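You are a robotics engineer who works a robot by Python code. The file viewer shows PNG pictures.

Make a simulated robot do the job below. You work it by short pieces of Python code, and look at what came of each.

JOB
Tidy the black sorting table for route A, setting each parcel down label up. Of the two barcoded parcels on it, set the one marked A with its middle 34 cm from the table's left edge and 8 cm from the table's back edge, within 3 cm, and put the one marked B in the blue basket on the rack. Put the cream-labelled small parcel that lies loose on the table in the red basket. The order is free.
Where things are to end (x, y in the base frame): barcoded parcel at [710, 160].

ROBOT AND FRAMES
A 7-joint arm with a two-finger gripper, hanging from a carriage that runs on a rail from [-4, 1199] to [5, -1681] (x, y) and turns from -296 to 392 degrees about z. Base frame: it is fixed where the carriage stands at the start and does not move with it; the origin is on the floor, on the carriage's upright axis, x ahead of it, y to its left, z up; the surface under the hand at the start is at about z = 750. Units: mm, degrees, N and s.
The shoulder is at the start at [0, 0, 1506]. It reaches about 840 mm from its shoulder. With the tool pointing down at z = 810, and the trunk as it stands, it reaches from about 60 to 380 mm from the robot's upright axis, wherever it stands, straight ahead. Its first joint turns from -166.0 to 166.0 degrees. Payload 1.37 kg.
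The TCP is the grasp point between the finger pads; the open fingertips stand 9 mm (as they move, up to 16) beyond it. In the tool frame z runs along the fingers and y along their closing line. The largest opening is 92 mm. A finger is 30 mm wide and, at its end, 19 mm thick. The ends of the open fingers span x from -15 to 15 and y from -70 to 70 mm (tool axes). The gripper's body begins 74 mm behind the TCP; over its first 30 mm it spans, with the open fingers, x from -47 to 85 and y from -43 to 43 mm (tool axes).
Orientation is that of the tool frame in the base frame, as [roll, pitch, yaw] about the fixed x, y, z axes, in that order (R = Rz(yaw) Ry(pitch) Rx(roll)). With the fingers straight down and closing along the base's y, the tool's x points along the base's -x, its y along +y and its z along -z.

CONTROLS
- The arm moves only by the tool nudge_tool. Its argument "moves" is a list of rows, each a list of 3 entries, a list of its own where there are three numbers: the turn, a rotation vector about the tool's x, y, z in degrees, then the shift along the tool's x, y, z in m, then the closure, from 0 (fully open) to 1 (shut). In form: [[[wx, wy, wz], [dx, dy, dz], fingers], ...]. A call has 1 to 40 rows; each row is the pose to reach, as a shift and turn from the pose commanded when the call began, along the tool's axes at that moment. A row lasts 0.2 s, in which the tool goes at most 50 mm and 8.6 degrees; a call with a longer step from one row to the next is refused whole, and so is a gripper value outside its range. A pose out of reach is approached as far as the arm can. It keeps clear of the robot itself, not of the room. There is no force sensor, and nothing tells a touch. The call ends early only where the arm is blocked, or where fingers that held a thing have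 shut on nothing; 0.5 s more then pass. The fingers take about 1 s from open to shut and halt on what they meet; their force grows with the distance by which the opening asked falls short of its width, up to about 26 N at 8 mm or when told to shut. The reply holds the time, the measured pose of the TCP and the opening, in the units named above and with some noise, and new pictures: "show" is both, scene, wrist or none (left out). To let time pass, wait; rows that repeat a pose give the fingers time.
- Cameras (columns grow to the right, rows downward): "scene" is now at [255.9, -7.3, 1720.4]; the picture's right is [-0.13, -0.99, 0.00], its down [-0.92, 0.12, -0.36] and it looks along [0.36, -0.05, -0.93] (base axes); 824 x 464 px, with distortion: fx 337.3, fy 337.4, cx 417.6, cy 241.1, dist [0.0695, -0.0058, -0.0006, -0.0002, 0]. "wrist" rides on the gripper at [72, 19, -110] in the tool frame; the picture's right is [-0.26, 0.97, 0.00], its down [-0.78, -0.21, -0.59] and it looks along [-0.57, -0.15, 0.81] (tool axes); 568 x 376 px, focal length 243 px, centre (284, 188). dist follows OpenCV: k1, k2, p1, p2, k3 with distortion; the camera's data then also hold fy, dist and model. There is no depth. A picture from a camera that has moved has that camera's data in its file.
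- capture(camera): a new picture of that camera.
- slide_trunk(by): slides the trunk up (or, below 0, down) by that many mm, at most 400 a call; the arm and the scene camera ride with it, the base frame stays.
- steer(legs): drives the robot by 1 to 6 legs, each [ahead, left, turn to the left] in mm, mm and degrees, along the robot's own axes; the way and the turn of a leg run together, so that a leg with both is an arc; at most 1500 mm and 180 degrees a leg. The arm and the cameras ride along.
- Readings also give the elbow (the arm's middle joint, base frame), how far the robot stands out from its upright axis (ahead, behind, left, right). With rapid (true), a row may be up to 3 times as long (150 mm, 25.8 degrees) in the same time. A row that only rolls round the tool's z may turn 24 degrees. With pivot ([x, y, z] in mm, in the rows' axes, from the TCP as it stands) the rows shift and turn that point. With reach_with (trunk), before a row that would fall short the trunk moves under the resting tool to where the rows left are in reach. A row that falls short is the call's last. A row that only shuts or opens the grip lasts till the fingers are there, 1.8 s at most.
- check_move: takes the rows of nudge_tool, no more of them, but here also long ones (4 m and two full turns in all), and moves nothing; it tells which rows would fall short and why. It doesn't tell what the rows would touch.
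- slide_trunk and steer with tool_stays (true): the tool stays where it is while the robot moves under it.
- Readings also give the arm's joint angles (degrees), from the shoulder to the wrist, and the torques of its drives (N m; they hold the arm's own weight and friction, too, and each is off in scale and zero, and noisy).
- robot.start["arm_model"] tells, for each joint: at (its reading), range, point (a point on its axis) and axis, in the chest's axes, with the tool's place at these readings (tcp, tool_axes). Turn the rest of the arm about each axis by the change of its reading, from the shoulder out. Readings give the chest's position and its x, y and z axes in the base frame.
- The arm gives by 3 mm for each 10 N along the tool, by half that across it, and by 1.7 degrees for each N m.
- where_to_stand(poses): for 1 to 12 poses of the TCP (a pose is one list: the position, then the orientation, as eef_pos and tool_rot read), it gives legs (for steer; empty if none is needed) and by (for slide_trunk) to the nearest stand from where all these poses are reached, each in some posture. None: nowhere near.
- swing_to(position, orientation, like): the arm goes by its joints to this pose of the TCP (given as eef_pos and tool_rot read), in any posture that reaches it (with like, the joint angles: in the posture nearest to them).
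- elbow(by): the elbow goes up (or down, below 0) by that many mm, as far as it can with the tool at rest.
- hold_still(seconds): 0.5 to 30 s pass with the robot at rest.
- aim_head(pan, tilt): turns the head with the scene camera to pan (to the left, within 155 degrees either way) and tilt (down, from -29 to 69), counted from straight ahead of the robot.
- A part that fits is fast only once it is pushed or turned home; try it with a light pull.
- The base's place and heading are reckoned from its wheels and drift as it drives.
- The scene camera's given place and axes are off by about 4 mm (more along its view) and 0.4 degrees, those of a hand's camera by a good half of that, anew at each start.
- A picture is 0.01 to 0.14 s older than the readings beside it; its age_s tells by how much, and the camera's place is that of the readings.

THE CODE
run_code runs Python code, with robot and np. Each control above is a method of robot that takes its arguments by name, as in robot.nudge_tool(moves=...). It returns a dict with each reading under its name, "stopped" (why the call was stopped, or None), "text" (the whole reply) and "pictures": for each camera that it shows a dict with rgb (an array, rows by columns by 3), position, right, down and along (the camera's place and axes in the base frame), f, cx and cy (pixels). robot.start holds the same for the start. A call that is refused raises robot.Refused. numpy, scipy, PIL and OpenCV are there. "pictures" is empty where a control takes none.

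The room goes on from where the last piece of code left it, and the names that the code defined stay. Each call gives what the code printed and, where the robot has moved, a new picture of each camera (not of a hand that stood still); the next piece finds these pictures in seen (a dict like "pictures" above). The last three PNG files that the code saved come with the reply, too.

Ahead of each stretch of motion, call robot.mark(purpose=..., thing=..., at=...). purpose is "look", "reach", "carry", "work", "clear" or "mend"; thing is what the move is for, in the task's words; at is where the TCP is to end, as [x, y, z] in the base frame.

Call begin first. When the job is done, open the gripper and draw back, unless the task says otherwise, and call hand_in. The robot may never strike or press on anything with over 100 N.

Request:
begin()

```text
The code runs in /workdir/runs/start0.
t: 0.0
eef_pos: [432.8, 149.2, 1113.1]
tool_rot: [-180.0, 0.0, 179.9]
opening: 91.7
joint angles: [-26.7, 30.5, -6.2, 90.9, 0.0, -115.1, 26.7]
joint torques: [-0.7, 14.28, 10.5, 4.55, -0.66, 0.19, -0.21]
elbow: [158.8, 80.2, 1242.6]
trunk travel left (down, up): [-545.0, 115.0]
robot x, y, heading: [1.3, 0.1, 0.2]
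stands out: [480.0, 94.0, 252.0, 118.0]
chest position: [0.7, 0.8, 1506.4]
chest axes: [[1.0, 0.0, 0.0], [0.0, 1.0, 0.0], [0.0, 0.0, 1.0]]
head pan, tilt: [-7.5, 68.8]
at 0 s; pictures: scene, wrist
```

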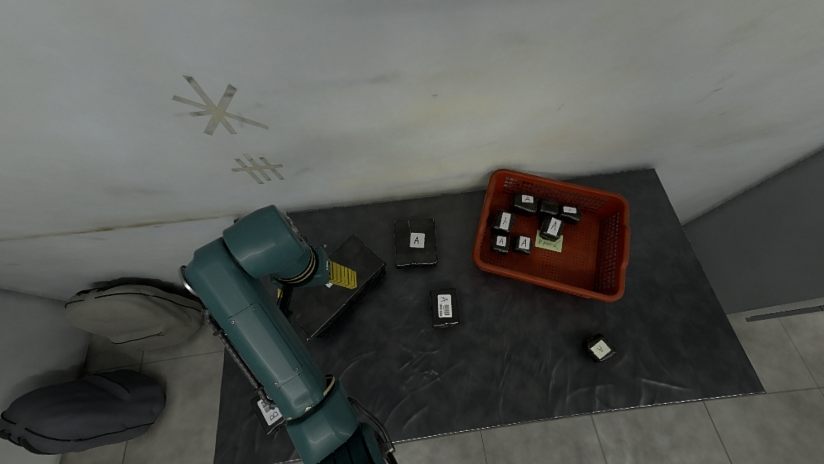

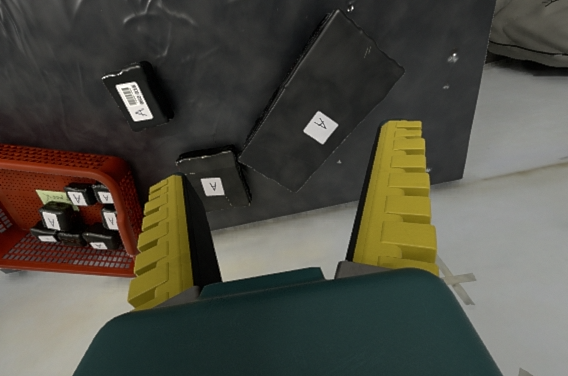

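```python
import json, cv2
from PIL import Image
s=robot.start
for k,v in s.items():
    if k!='pictures': print(k, v)
for c,p in s['pictures'].items():
    print(c,{k:(v if k!='rgb' else v.shape) for k,v in p.items()})
im=s['pictures']['scene']['rgb']
Image.fromarray(im).resize((1648,928),Image.LANCZOS).save('s0.png')
Image.fromarray(s['pictures']['wrist']['rgb']).resize((568*3,376*3),Image.LANCZOS).save('w0.png')
print([m for m in dir(robot) if not m.startswith('_')])
```

```text
stopped None
text t: 0.0
eef_pos: [432.8, 149.2, 1113.1]
tool_rot: [-180.0, 0.0, 179.9]
opening: 91.7
joint angles: [-26.7, 30.5, -6.2, 90.9, 0.0, -115.1, 26.7]
joint torques: [-0.7, 14.28, 10.5, 4.55, -0.66, 0.19, -0.21]
elbow: [158.8, 80.2, 1242.6]
trunk travel left (down, up): [-545.0, 115.0]
robot x, y, heading: [1.3, 0.1, 0.2]
stands out: [480.0, 94.0, 252.0, 118.0]
chest position: [0.7, 0.8, 1506.4]
chest axes: [[1.0, 0.0, 0.0], [0.0, 1.0, 0.0], [0.0, 0.0, 1.0]]
head pan, tilt: [-7.5, 68.8]
t 0.0
eef_pos [432.8, 149.2, 1113.1]
tool_rot [-180.0, 0.0, 179.9]
opening 91.7
joint angles [-26.7, 30.5, -6.2, 90.9, 0.0, -115.1, 26.7]
joint torques [-0.7, 14.28, 10.5, 4.55, -0.66, 0.19, -0.21]
elbow [158.8, 80.2, 1242.6]
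trunk travel left (down, up) [-545.0, 115.0]
robot x, y, heading [1.3, 0.1, 0.2]
stands out [480.0, 94.0, 252.0, 118.0]
chest position [0.7, 0.8, 1506.4]
chest axes [[1.0, 0.0, 0.0], [0.0, 1.0, 0.0], [0.0, 0.0, 1.0]]
head pan, tilt [-7.5, 68.8]
arm_model {'at': [-26.67, 30.5, -6.23, 90.87, 0.0, -115.15, 26.67], 'range': [[-164.0, 164.0], [-66.0, 124.0], [-26.0, 95.0], [2.0, 147.0], [-164.0, 164.0], [-115.0, 115.0], [-172.0, 172.0]], 'point': [[0.0, 0.0, 98.3], [0.0, 0.0, 0.0], [70.7, 35.5, -134.3], [156.5, 78.6, -262.0], [245.2, 123.2, -254.1], [432.5, 149.7, -169.9], [432.5, 149.7, -239.9]], 'axis': [[0.0, 0.0, -1.0], [0.4489, -0.8936, 0.0], [0.4489, -0.8936, 0.0], [0.4489, -0.8936, 0.0], [0.8089, 0.4064, 0.425], [0.4489, -0.8936, 0.0001], [0.0001, 0.0, -1.0]], 'slides': [False, False, False, False, False, False, False], 'tcp': [432.6, 149.7, -392.9], 'tool_axes': [[-1.0, 0.0, -0.0001], [0.0, 1.0, 0.0], [0.0001, 0.0, -1.0]]}
scene {'position': array([ 255.9,   -7.3, 1720.4]), 'right': array([-0.131 , -0.9914,  0.    ]), 'down': array([-0.924 ,  0.1221, -0.3624]), 'along': array([ 0.3592, -0.0475, -0.932 ]), 'f': 337.3, 'cx': 417.6, 'cy': 241.1, 'fy': 337.4, 'dist': array([ 0.0695, -0.0058, -0.0006, -0.0002,  0.    ]), 'model': 'radial', 'age_s': 0.03, 'rgb': (464, 824, 3)}
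wrist {'position': array([ 360.2,  169.8, 1223.6]), 'right': array([ 2.625e-01,  9.650e-01, -6.000e-04]), 'down': array([ 0.7807, -0.212 ,  0.5878]), 'along': array([ 0.5671, -0.1547, -0.809 ]), 'f': 243.2, 'cx': 284.0, 'cy': 188.0, 'age_s': 0.049, 'rgb': (376, 568, 3)}
['Refused', 'start']
at 0 s; pictures: s0.png, w0.png
```

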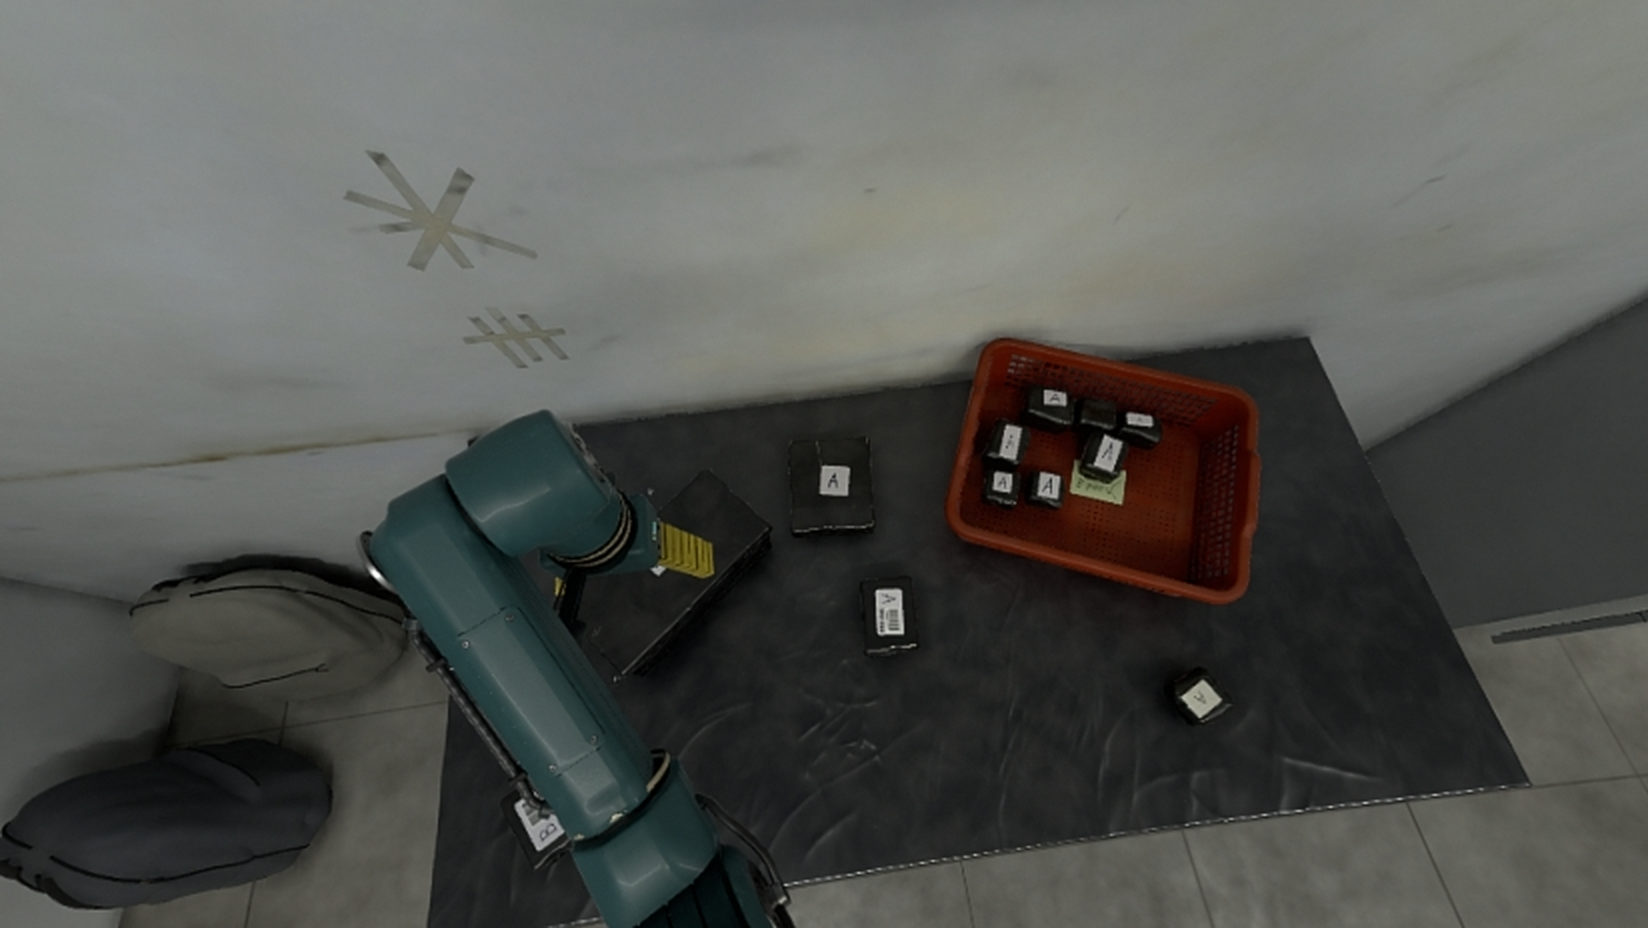

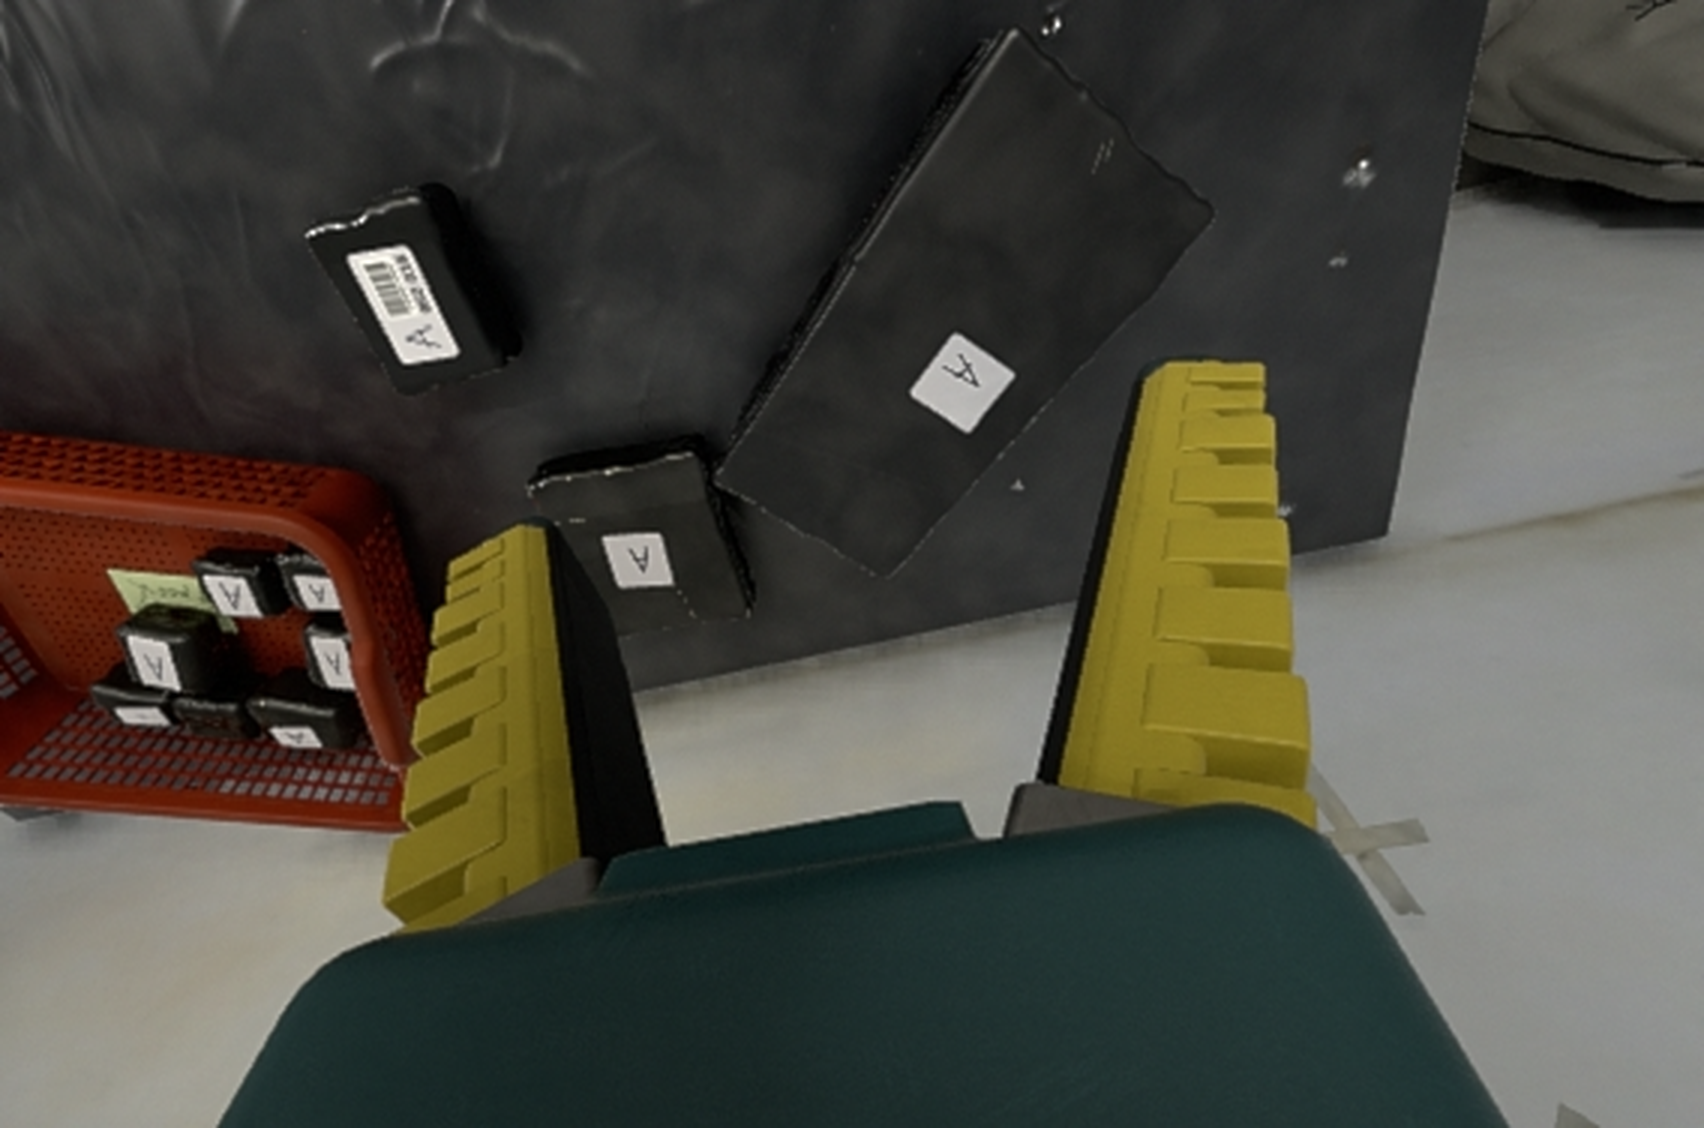

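```python
from scipy.spatial.transform import Rotation as Rot
def ray(p,u,v):
    K=np.array([[p['f'],0,p['cx']],[0,p.get('fy',p['f']),p['cy']],[0,0,1.]])
    d=p.get('dist',None)
    if d is None: d=np.zeros(5)
    x=cv2.undistortPoints(np.array([[[u,v]]],float),K,np.array(d,float))[0,0]
    r=x[0]*np.array(p['right'])+x[1]*np.array(p['down'])+np.array(p['along'])
    return np.array(p['position'],float), r/np.linalg.norm(r)
def onz(p,u,v,z):
    o,r=ray(p,u,v); return o+r*(z-o[2])/r[2]
def proj(p,X):
    X=np.atleast_2d(np.array(X,float))
    K=np.array([[p['f'],0,p['cx']],[0,p.get('fy',p['f']),p['cy']],[0,0,1.]])
    d=p.get('dist',None)
    if d is None: d=np.zeros(5)
    Rm=np.array([p['right'],p['down'],p['along']])
    Xc=(X-np.array(p['position']))@Rm.T
    return cv2.projectPoints(Xc,np.zeros(3),np.zeros(3),K,np.array(d,float))[0][:,0]
def tri(obs):
    A=np.zeros((3,3));b=np.zeros(3);rs=[]
    for p,u,v in obs:
        o,r=ray(p,u,v);M=np.eye(3)-np.outer(r,r);A+=M;b+=M@o;rs.append((o,M))
    X=np.linalg.solve(A,b)
    return X.round(1),[round(float(np.linalg.norm(M@(X-o))),1) for o,M in rs]
def crop(p,u0,v0,u1,v1,name,k=8,gamma=0.6,grid=10):
    im=p['rgb'][v0:v1,u0:u1].astype(float)/255
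    im=(255*im**gamma).astype(np.uint8)
    im=cv2.resize(im,None,fx=k,fy=k,interpolation=cv2.INTER_CUBIC)
    im=np.ascontiguousarray(im)
    if grid:
        for u in range((u0//grid+1)*grid,u1,grid):
            x=int((u-u0+.5)*k); cv2.line(im,(x,0),(x,8),(255,255,0),1); cv2.putText(im,str(u),(x-12,20),0,0.38,(255,255,0),1)
            for v in range((v0//grid+1)*grid,v1,grid):
                cv2.circle(im,(x,int((v-v0+.5)*k)),1,(0,255,255),-1)
        for v in range((v0//grid+1)*grid,v1,grid):
            y=int((v-v0+.5)*k); cv2.line(im,(0,y),(8,y),(255,255,0),1); cv2.putText(im,str(v),(10,y+4),0,0.38,(255,255,0),1)
    Image.fromarray(im).save(name)
S0=s['pictures']['scene'];W0=s['pictures']['wrist']
for n,(u,v) in dict(br=(654,168.5),fr=(765,392),bl=(235,219),l=(214,463),f=(393,443)).items(): print(n,onz(S0,u,v,750).round())
print('w bl',onz(W0,463,178,750).round(), onz(W0,495,0,750).round(), onz(W0,212,230,750).round())
crop(S0,380,200,480,340,'a.png',k=7)
crop(W0,80,40,270,230,'b.png',k=6)
crop(S0,560,310,640,380,'c.png',k=10)
```

```text
br [ 780. -852.  750.]
fr [ 118. -860.  750.]
bl [777. 496. 750.]
l [134. 495. 750.]
f [110.  73. 750.]
w bl [774. 490. 750.] [432. 487. 750.] [ 778. -150.  750.]
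at 0 s; pictures: a.png, b.png, c.png
```

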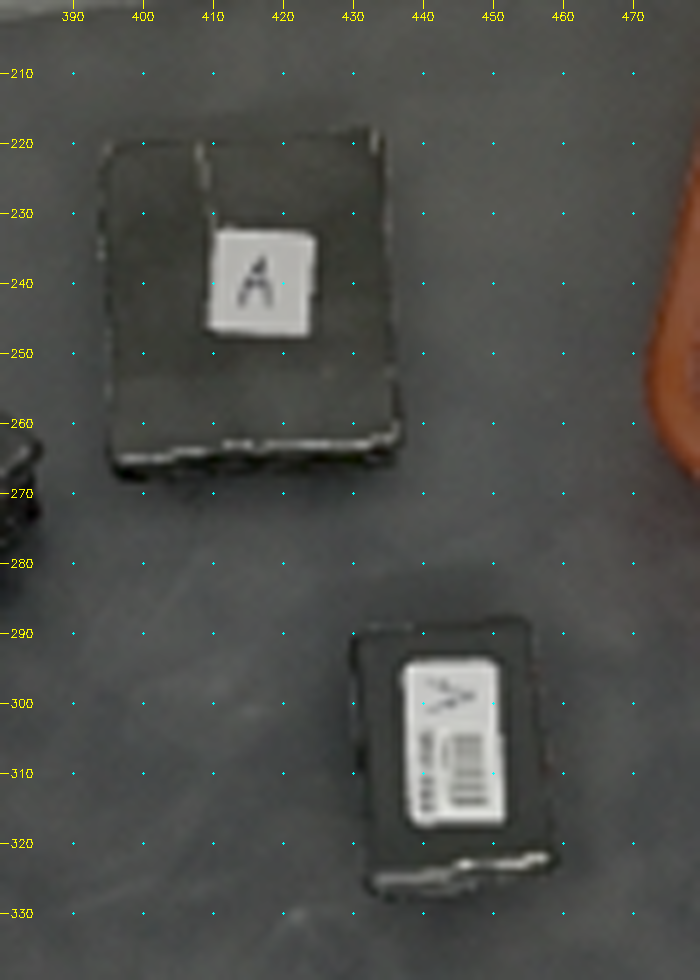

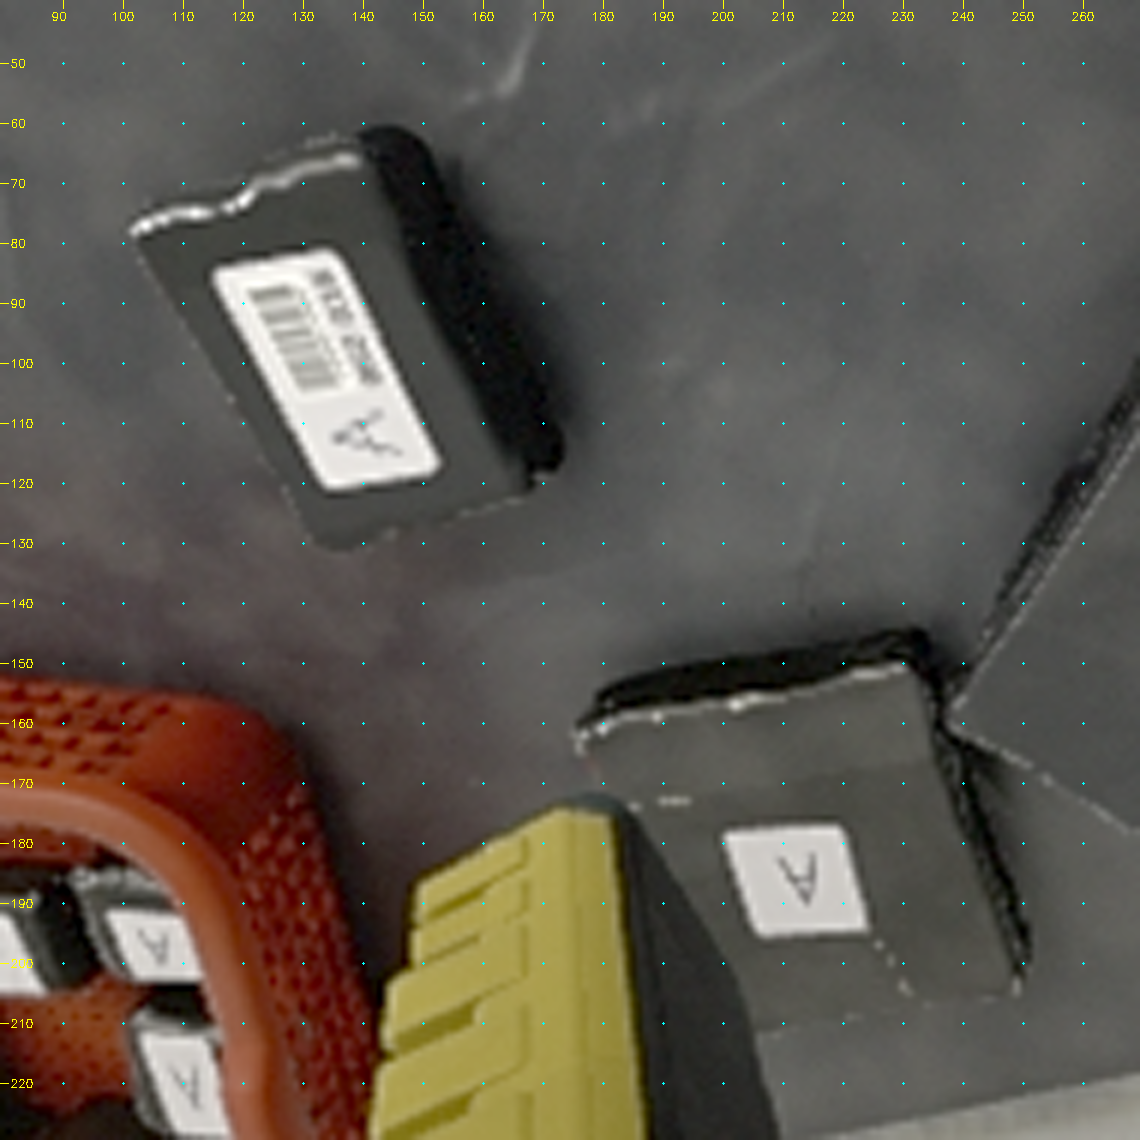

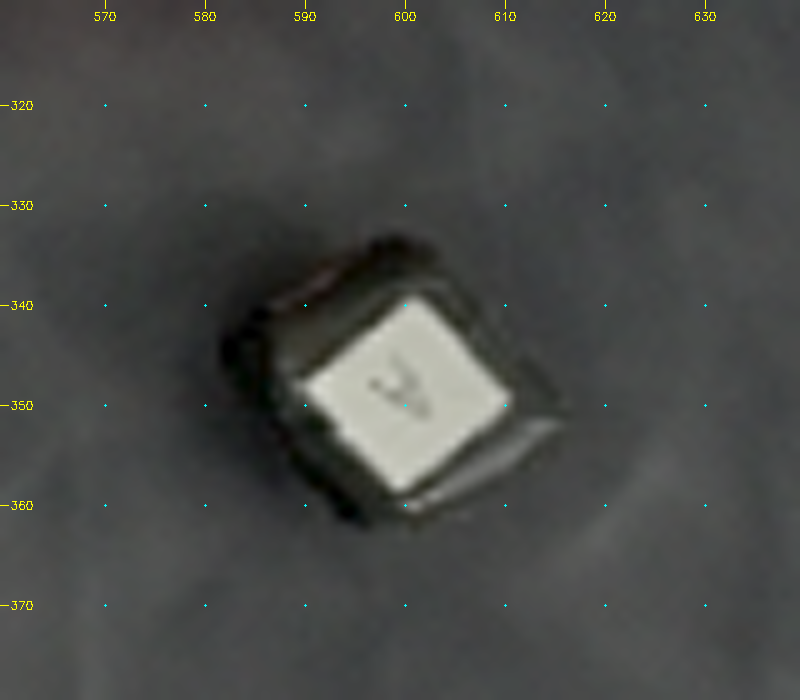

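```python
# label corners of A: scene / wrist
for a,b in [((437.2,294),(153.5,118.5)),((450.5,293.5),(133.3,122)),((451.7,317),(114.3,84.3)),((438.3,317.7),(135,80.5)),
            ((410.2,232.2),(224.3,195)),((424.7,233),(206,196)),((423.7,247.5),(199.8,178)),((409,246.7),(220,177))]:
    print(tri([(S0,*a),(W0,*b)]))
print(tri([(S0,235,219),(W0,463,178)]))
robot.mark(purpose="look",thing="rack with the blue basket",at=s['eef_pos'])
r=robot.aim_head(pan=-110,tilt=42)
print(r['text'])
H1=r['pictures']['scene']
Image.fromarray(H1['rgb']).resize((1648,928),Image.LANCZOS).save('h1.png')
```

```text
(array([445.2, -85.9, 815.5]), [0.1, 0.1])
(array([ 441.2, -121.5,  817.9]), [0.3, 0.3])
(array([ 379.9, -114.5,  815.4]), [0.1, 0.1])
(array([383.2, -79.2, 815.5]), [0.4, 0.4])
(array([634.9, -36.5, 811.9]), [1.6, 1.6])
(array([629.1, -78.1, 807.8]), [1.0, 1.0])
(array([583.5, -69.1, 808.6]), [1.9, 1.9])
(array([591.2, -27.5, 809.8]), [1.7, 1.7])
(array([783.5, 499.8, 738.6]), [1.7, 1.7])
t: 2.2
eef_pos: [432.8, 149.2, 1113.1]
tool_rot: [-180.0, 0.0, 179.9]
opening: 91.7
joint angles: [-26.7, 30.5, -6.2, 90.9, 0.0, -115.1, 26.7]
joint torques: [-0.71, 14.33, 10.64, 4.65, -0.69, 0.21, -0.22]
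elbow: [158.8, 80.2, 1242.6]
trunk travel left (down, up): [-545.0, 115.0]
robot x, y, heading: [1.3, 0.1, 0.2]
stands out: [480.0, 94.0, 252.0, 124.0]
chest position: [0.7, 0.8, 1506.4]
chest axes: [[1.0, 0.0, 0.0], [0.0, 1.0, 0.0], [0.0, 0.0, 1.0]]
head pan, tilt: [-110.0, 41.9]
at 2 s; pictures: scene, wrist, h1.png
```

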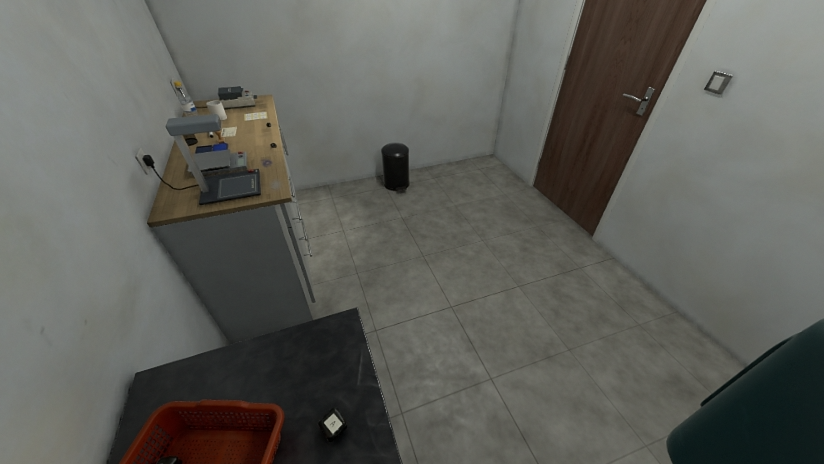

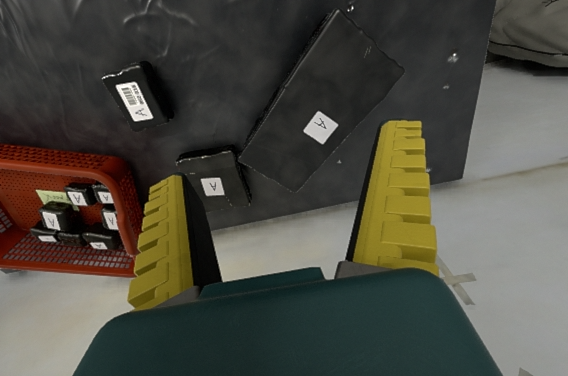

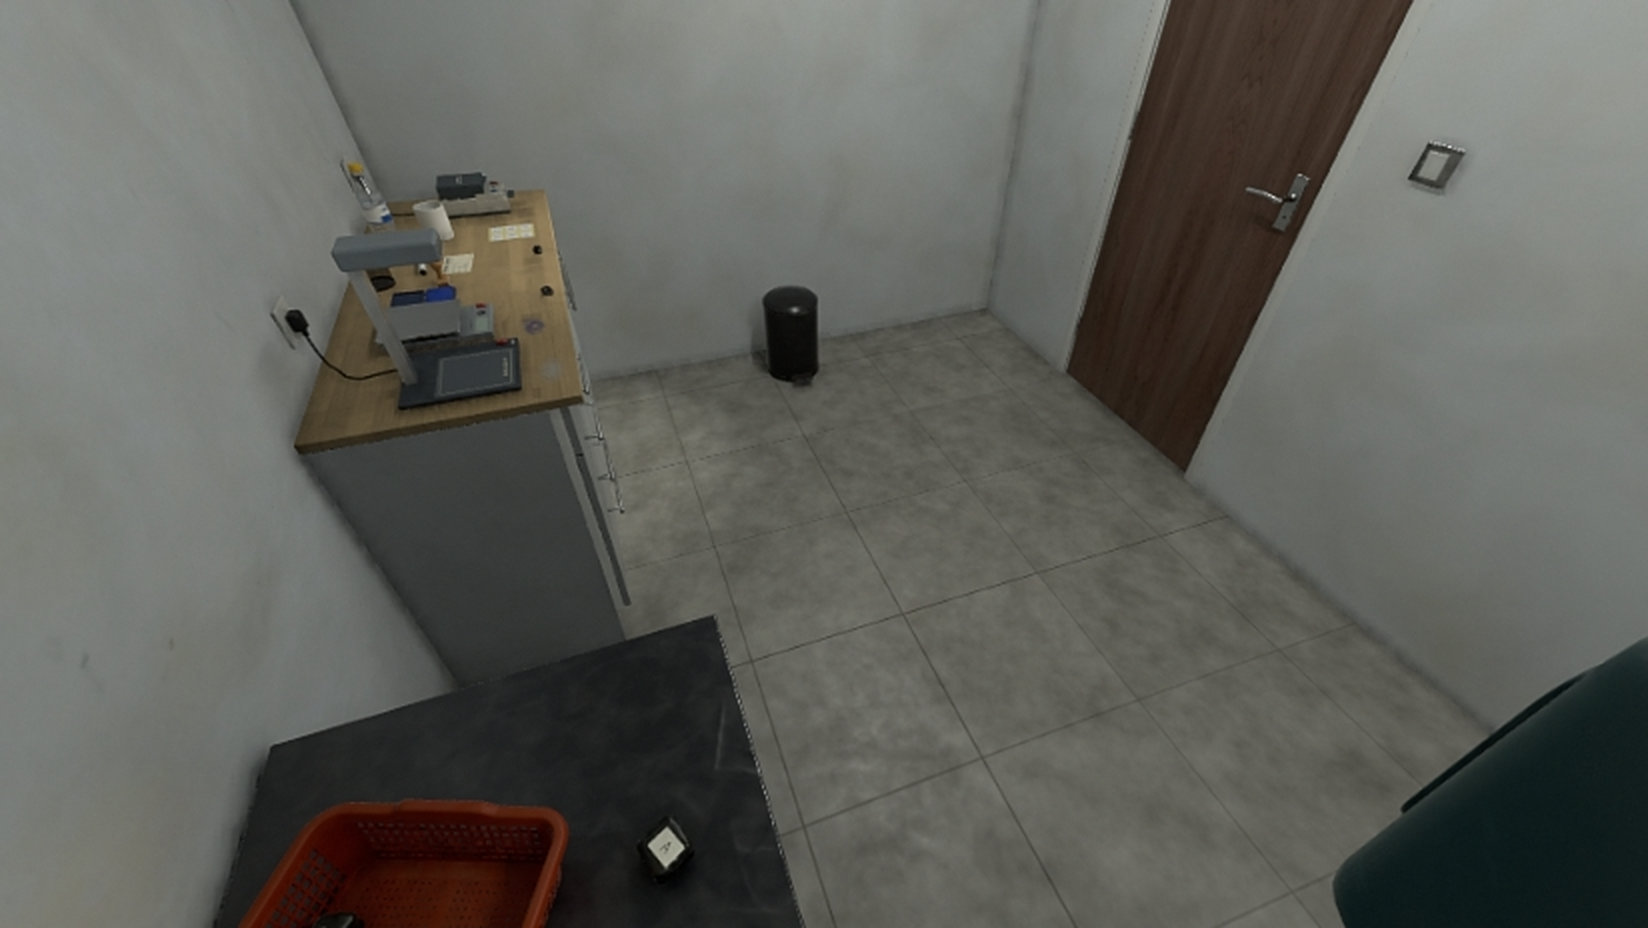

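```python
r=robot.aim_head(pan=115,tilt=45)
H2=r['pictures']['scene']
print(H1['position'],H2['position'])
Image.fromarray(H2['rgb']).resize((1648,928),Image.LANCZOS).save('h2.png')
```

```text
[ 171.1  -79.5 1754.1] [ 165.2   75.  1748.9]
at 6 s; pictures: scene, wrist, h2.png
```

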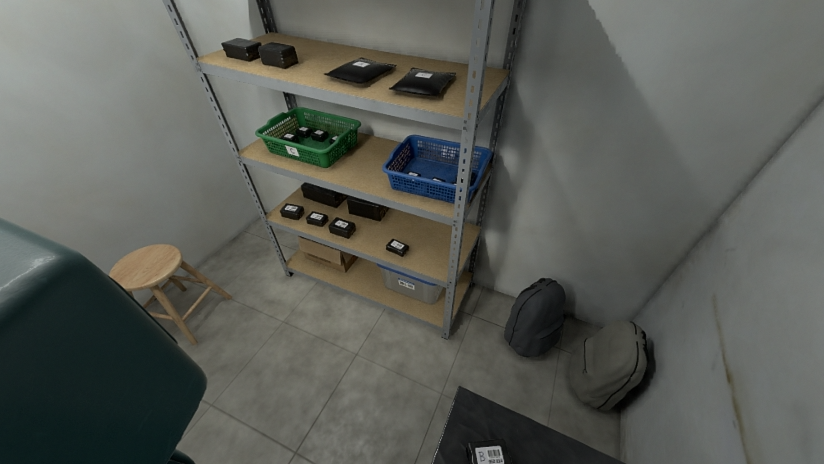

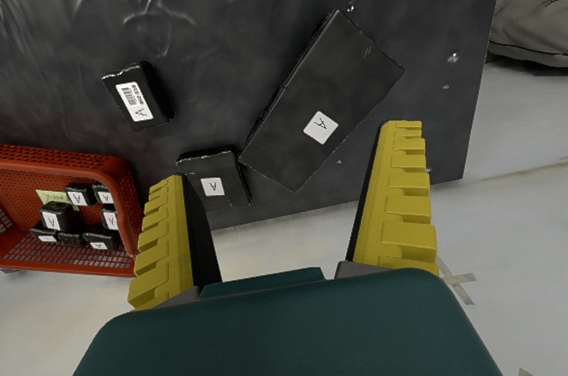

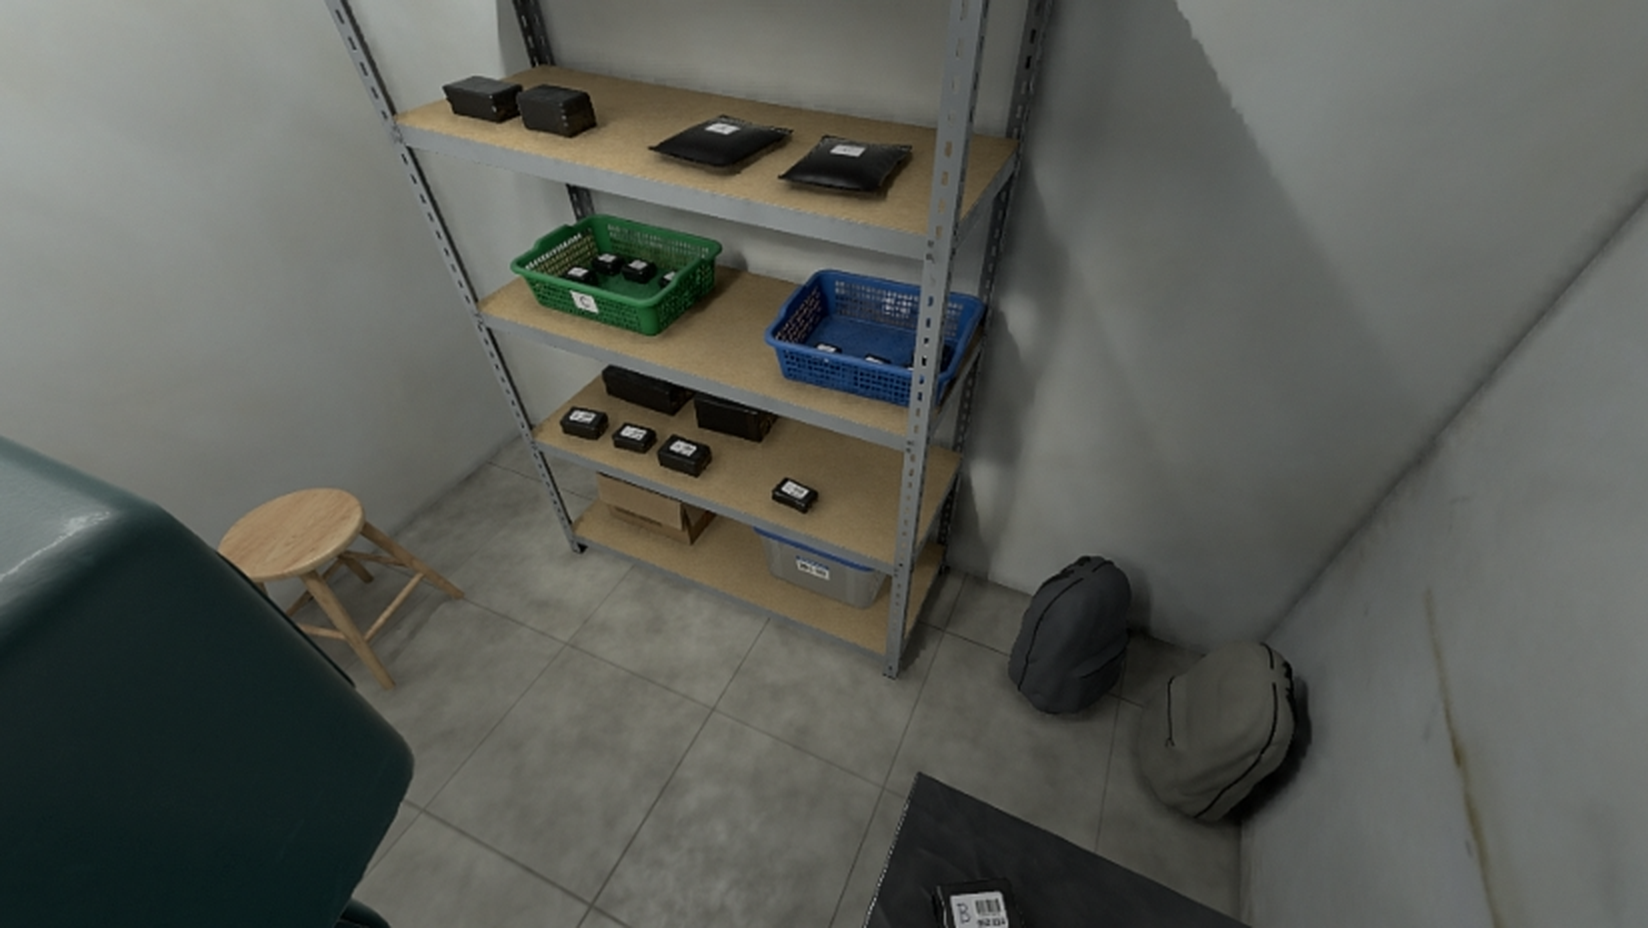

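```python
def ony(p,u,v,y):
    o,r=ray(p,u,v); return o+r*(y-o[1])/r[1]
def onx(p,u,v,x):
    o,r=ray(p,u,v); return o+r*(x-o[0])/r[0]
fr=onz(H2,446,339,0);fl=onz(H2,288,276.5,0);br=onz(H2,472,286,0)
print(fr,fl,br)
for n,(u,v) in dict(s4r=(465,119),s3r=(455,218),s2r=(449,283)).items(): print(n,ony(H2,u,v,fr[1]).round())
for n,(u,v) in dict(s4l=(198,61),s3l=(240,154),s2l=(267,219)).items(): print(n,ony(H2,u,v,fl[1]).round())
print('table fl', onz(H2,459.5,386,750), 'fr',tri([(S0,765,392),(H1,357,307.5)]),'br',tri([(S0,654,168.5),(H1,135.5,372.5)]))
crop(H2,370,100,520,240,'a.png',k=7,gamma=0.8)
crop(H2,440,420,530,464,'b.png',k=10)
crop(H1,300,395,370,455,'c.png',k=10)
```

```text
[ -95.0564328  1015.77445372    0.        ] [-1203.26010899  1000.43288842     0.        ] [ -79.64368884 1433.9641865     0.        ]
s4r [-117. 1016. 1288.]
s3r [-115. 1016.  900.]
s2r [-111. 1016.  501.]
s4l [-1167.  1000.  1294.]
s3l [-1162.  1000.   911.]
s2l [-1171.  1000.   513.]
table fl [105.8416959  491.20365604 750.        ] fr (array([ 116.9, -876.5,  733.6]), [2.6, 2.6]) br (array([ 805.8, -891.4,  710.2]), [4.8, 4.8])
at 6 s; pictures: a.png, b.png, c.png
```

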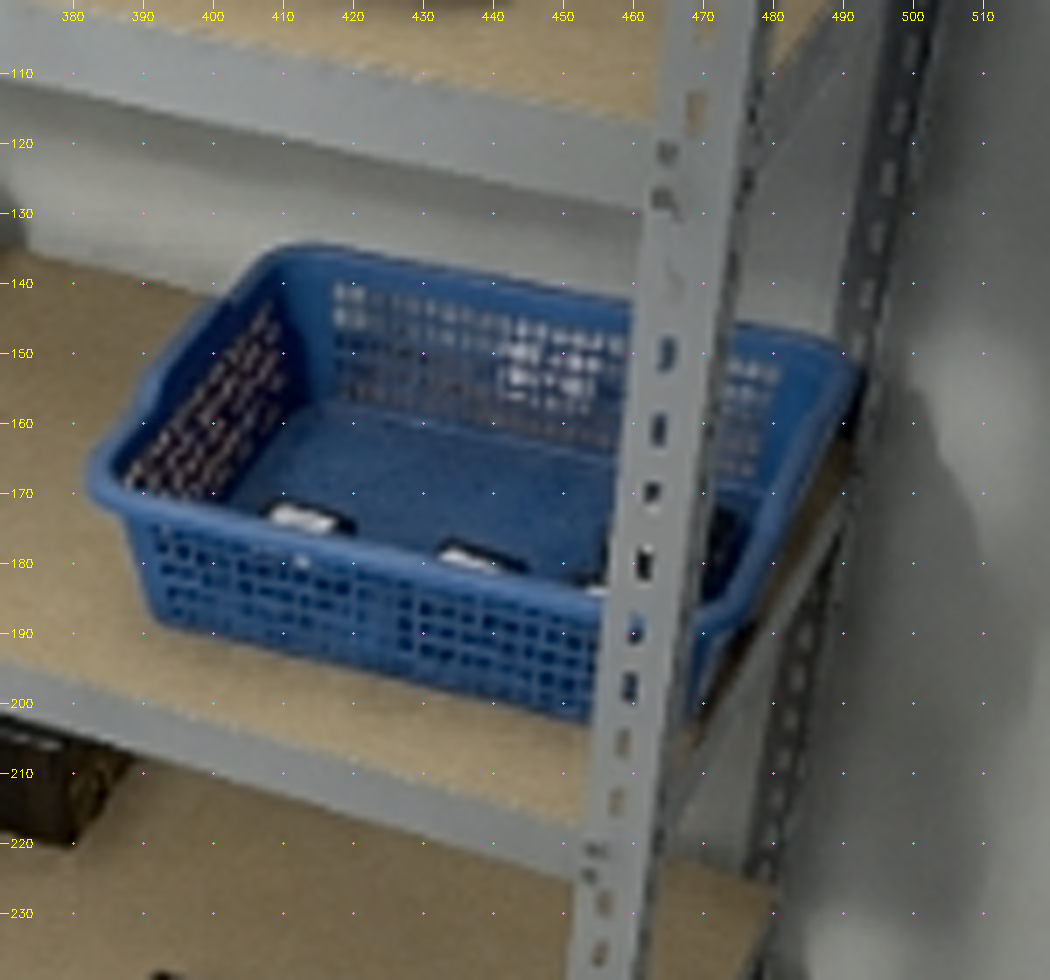

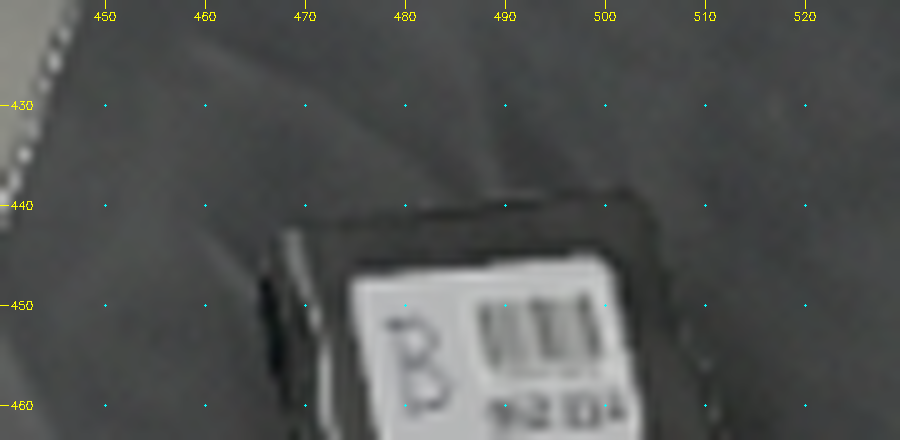

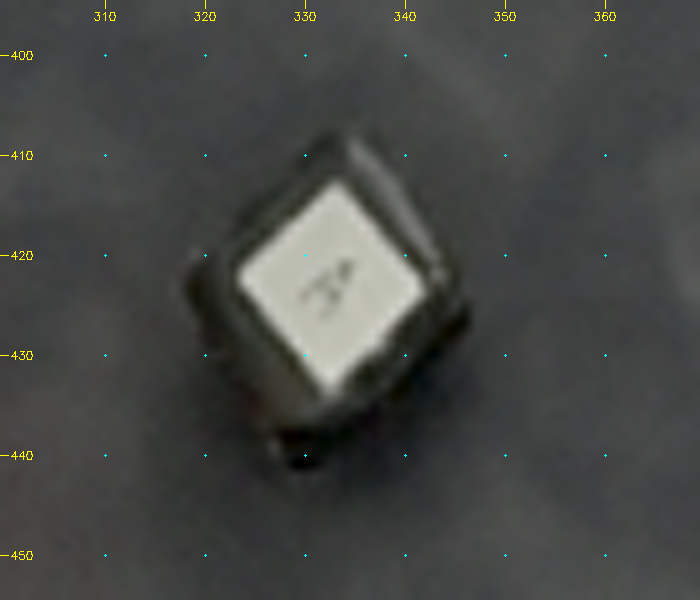

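```python
crop(S0,235,380,310,450,'a.png',k=10)
crop(S0,460,155,645,315,'b.png',k=6)
crop(W0,220,0,430,220,'c.png',k=5)
```

```text
at 6 s; pictures: a.png, b.png, c.png
```

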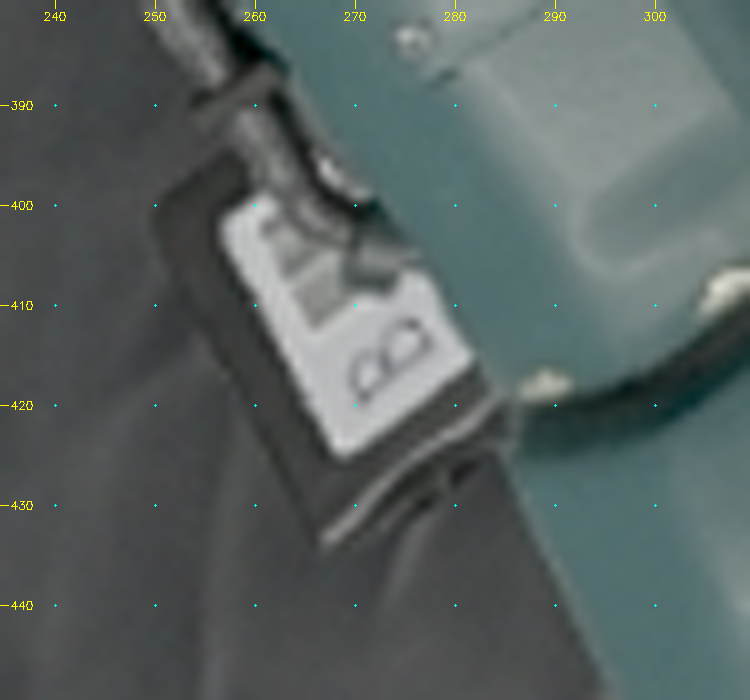

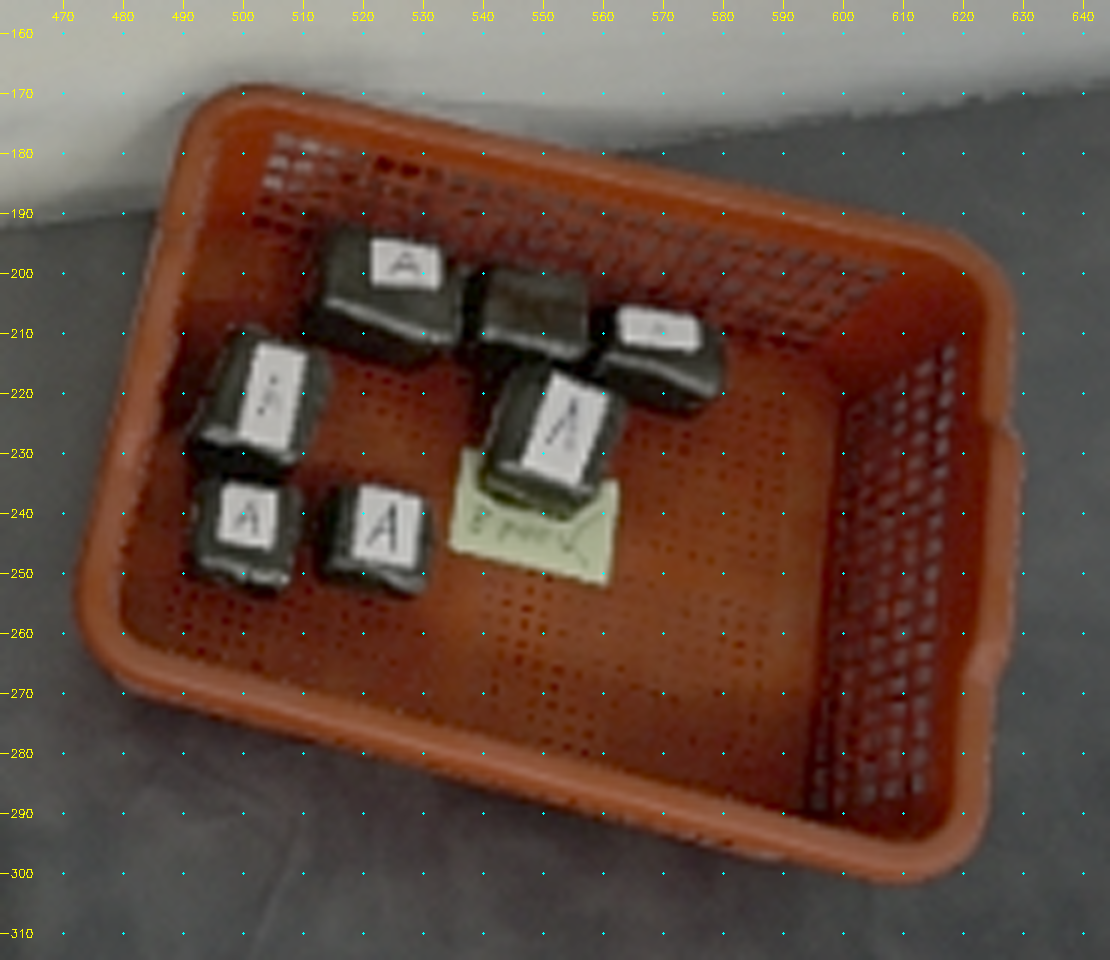

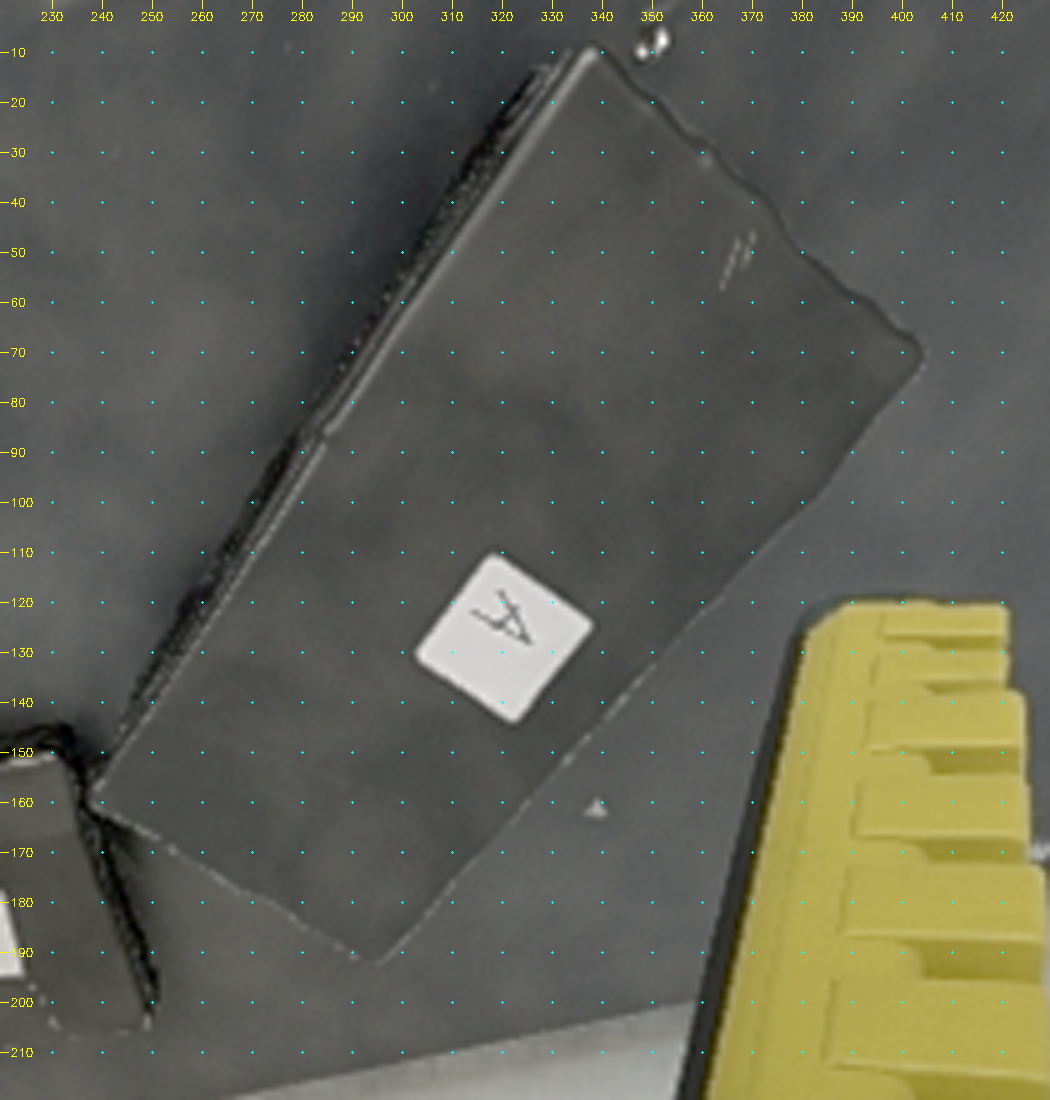

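```python
print('cream label')
for a,b in [((600.7,338.7),(322.7,422)),((611,349.5),(333.2,412.2)),((599.5,359),(342.3,423.3)),((589.6,348),(332.5,434))]:
    print(tri([(S0,*a),(H1,*b)]), onz(S0,*a,800).round(), onz(H1,*b,800).round())
print('B label')
for a,b in [((268.5,425.8),(474.4,447.2)),((256.2,401.8),(500.2,445))]:
    print(tri([(S0,*a),(H2,*b)]))
print('B top')
for a,b in [((266.7,434.5),(468,442.3)),((249.5,400),(504,438.5))]:
    print(tri([(S0,*a),(H2,*b)]), onz(S0,*a,800).round(), onz(H2,*b,800).round())
print(onz(S0,285,419.5,800))
print('big')
for a,b in [((385.5,263.5),(237.5,160)),((354,234.5),(295,193)),((309,339),(338,9))]:
    print(tri([(S0,*a),(W0,*b)]))
print(onz(W0,405,71,830))
print('A top')
for a,b in [((430.3,289.7),(167.5,121.5)),((455,288),(133,132)),((458.5,322.5),(101,78)),((432.7,326),(140,65))]:
    print(tri([(S0,*a),(W0,*b)]), onz(S0,*a,815).round(), onz(W0,*b,815).round())
print('A bottom', onz(W0,173,116,750), onz(W0,149,62,750))
print('mid parcel',[onz(S0,u,v,809).round() for u,v in [(394,220),(434,218),(436.5,262),(395.5,266)]])
print('note', tri([(S0,534.5,246),(W0,36+29,194)]), tri([(S0,561,252),(W0,36,189.5)]))

AM=s['arm_model']
q0=np.array(AM['at']);PT=np.array(AM['point']);AX=np.array(AM['axis']);AX/=np.linalg.norm(AX,axis=1)[:,None];RG=np.array(AM['range'])
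def fk(q,chest=(0,0,1506.4),head=0):
    R=Rot.from_euler('z',head,degrees=True).as_matrix();t=np.array(chest,float);pts=[];axs=[]
    for i in range(7):
        pts.append(R@PT[i]+t);axs.append(R@AX[i])
        Ri=Rot.from_rotvec(AX[i]*np.radians(q[i]-q0[i])).as_matrix()
        t=t+R@(PT[i]-Ri@PT[i]);R=R@Ri
    return R@np.array(AM['tcp'])+t,R@np.array(AM['tool_axes']).T,np.array(pts),np.array(axs)
from scipy.optimize import least_squares
def ik(P,Rm,qs,chest,head,w=0.02):
    qs=np.clip(np.array(qs,float),RG[:,0]+.01,RG[:,1]-.01)
    def f(q):
        p,R,_,_=fk(q,chest,head)
        return np.r_[p-P,np.degrees(Rot.from_matrix(R@Rm.T).as_rotvec())*4,w*(q-qs)]
    r=least_squares(f,qs,bounds=(RG[:,0],RG[:,1]))
    return r.x,np.linalg.norm(r.fun[:3]),np.linalg.norm(r.fun[3:6])/4
def ori(az,tilt,roll=0):
    # fingers down, leaning so that they point toward azimuth az by tilt; camera on the side az+180
    return (Rot.from_euler('z',az,degrees=True)*Rot.from_euler('y',-tilt,degrees=True)*Rot.from_matrix(np.diag([-1.,1,-1]))*Rot.from_euler('z',roll,degrees=True)).as_matrix()
def rpy(R): return Rot.from_matrix(R).as_euler('xyz',degrees=True).round(2).tolist()
np.set_printoptions(suppress=True,precision=1,linewidth=160)
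print(fk(q0)[0],ori(0,30)[:,2])
```

```text
cream label
(array([ 285.4, -516.8,  749.4]), [4.3, 4.3]) [ 281. -487.  800.] [ 282. -498.  800.]
(array([ 255. , -531.4,  752.4]), [3.3, 3.3]) [ 253. -503.  800.] [ 253. -513.  800.]
(array([ 235.7, -492. ,  756.4]), [3.8, 3.8]) [ 234. -467.  800.] [ 235. -477.  800.]
(array([ 265. , -476.4,  754.4]), [3.4, 3.4]) [ 262. -452.  800.] [ 263. -461.  800.]
B label
(array([192. , 350.7, 804.5]), [3.2, 3.2])
(array([247. , 382.4, 803.4]), [3.1, 3.1])
B top
(array([174.9, 354.1, 803.8]), [3.3, 3.3]) [177. 358. 800.] [173. 353. 800.]
(array([253.4, 405.4, 787.3]), [3.0, 3.0]) [256. 402. 800.] [250. 399. 800.]
[201.15149468 317.48460838 800.        ]
big
(array([533.2,  41.8, 867.5]), [0.4, 0.4])
(array([626.2, 118.4, 867.7]), [0.3, 0.3])
(array([369.1, 230.8, 893.2]), [5.9, 5.9])
[476.2958318  323.84387846 830.        ]
A top
(array([459.3, -69.6, 808.8]), [1.6, 1.6]) [460. -69. 815.] [456. -66. 815.]
(array([ 456.9, -136.9,  812.8]), [0.9, 0.9]) [ 455. -137.  815.] [ 457. -135.  815.]
(array([ 365.3, -130.4,  812.3]), [1.2, 1.2]) [ 364. -130.  815.] [ 366. -129.  815.]
(array([365.5, -62. , 808.9]), [1.1, 1.1]) [364. -61. 815.] [366. -59. 815.]
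A bottom [464.37215271 -86.7603783  750.        ] [367.39507242 -77.18245615 750.        ]
mid parcel [array([683.,   7., 809.]), array([ 674., -112.,  809.]), array([537., -98., 809.]), array([541.,  18., 809.])]
note (array([ 552.4, -390.5,  791.5]), [1.6, 1.6]) (array([ 531.3, -469.6,  772.3]), [0.5, 0.5])
[ 432.6  149.7 1113.5] [ 0.5  0.  -0.9]
at 6 s; pictures: none, as the robot has not moved
```

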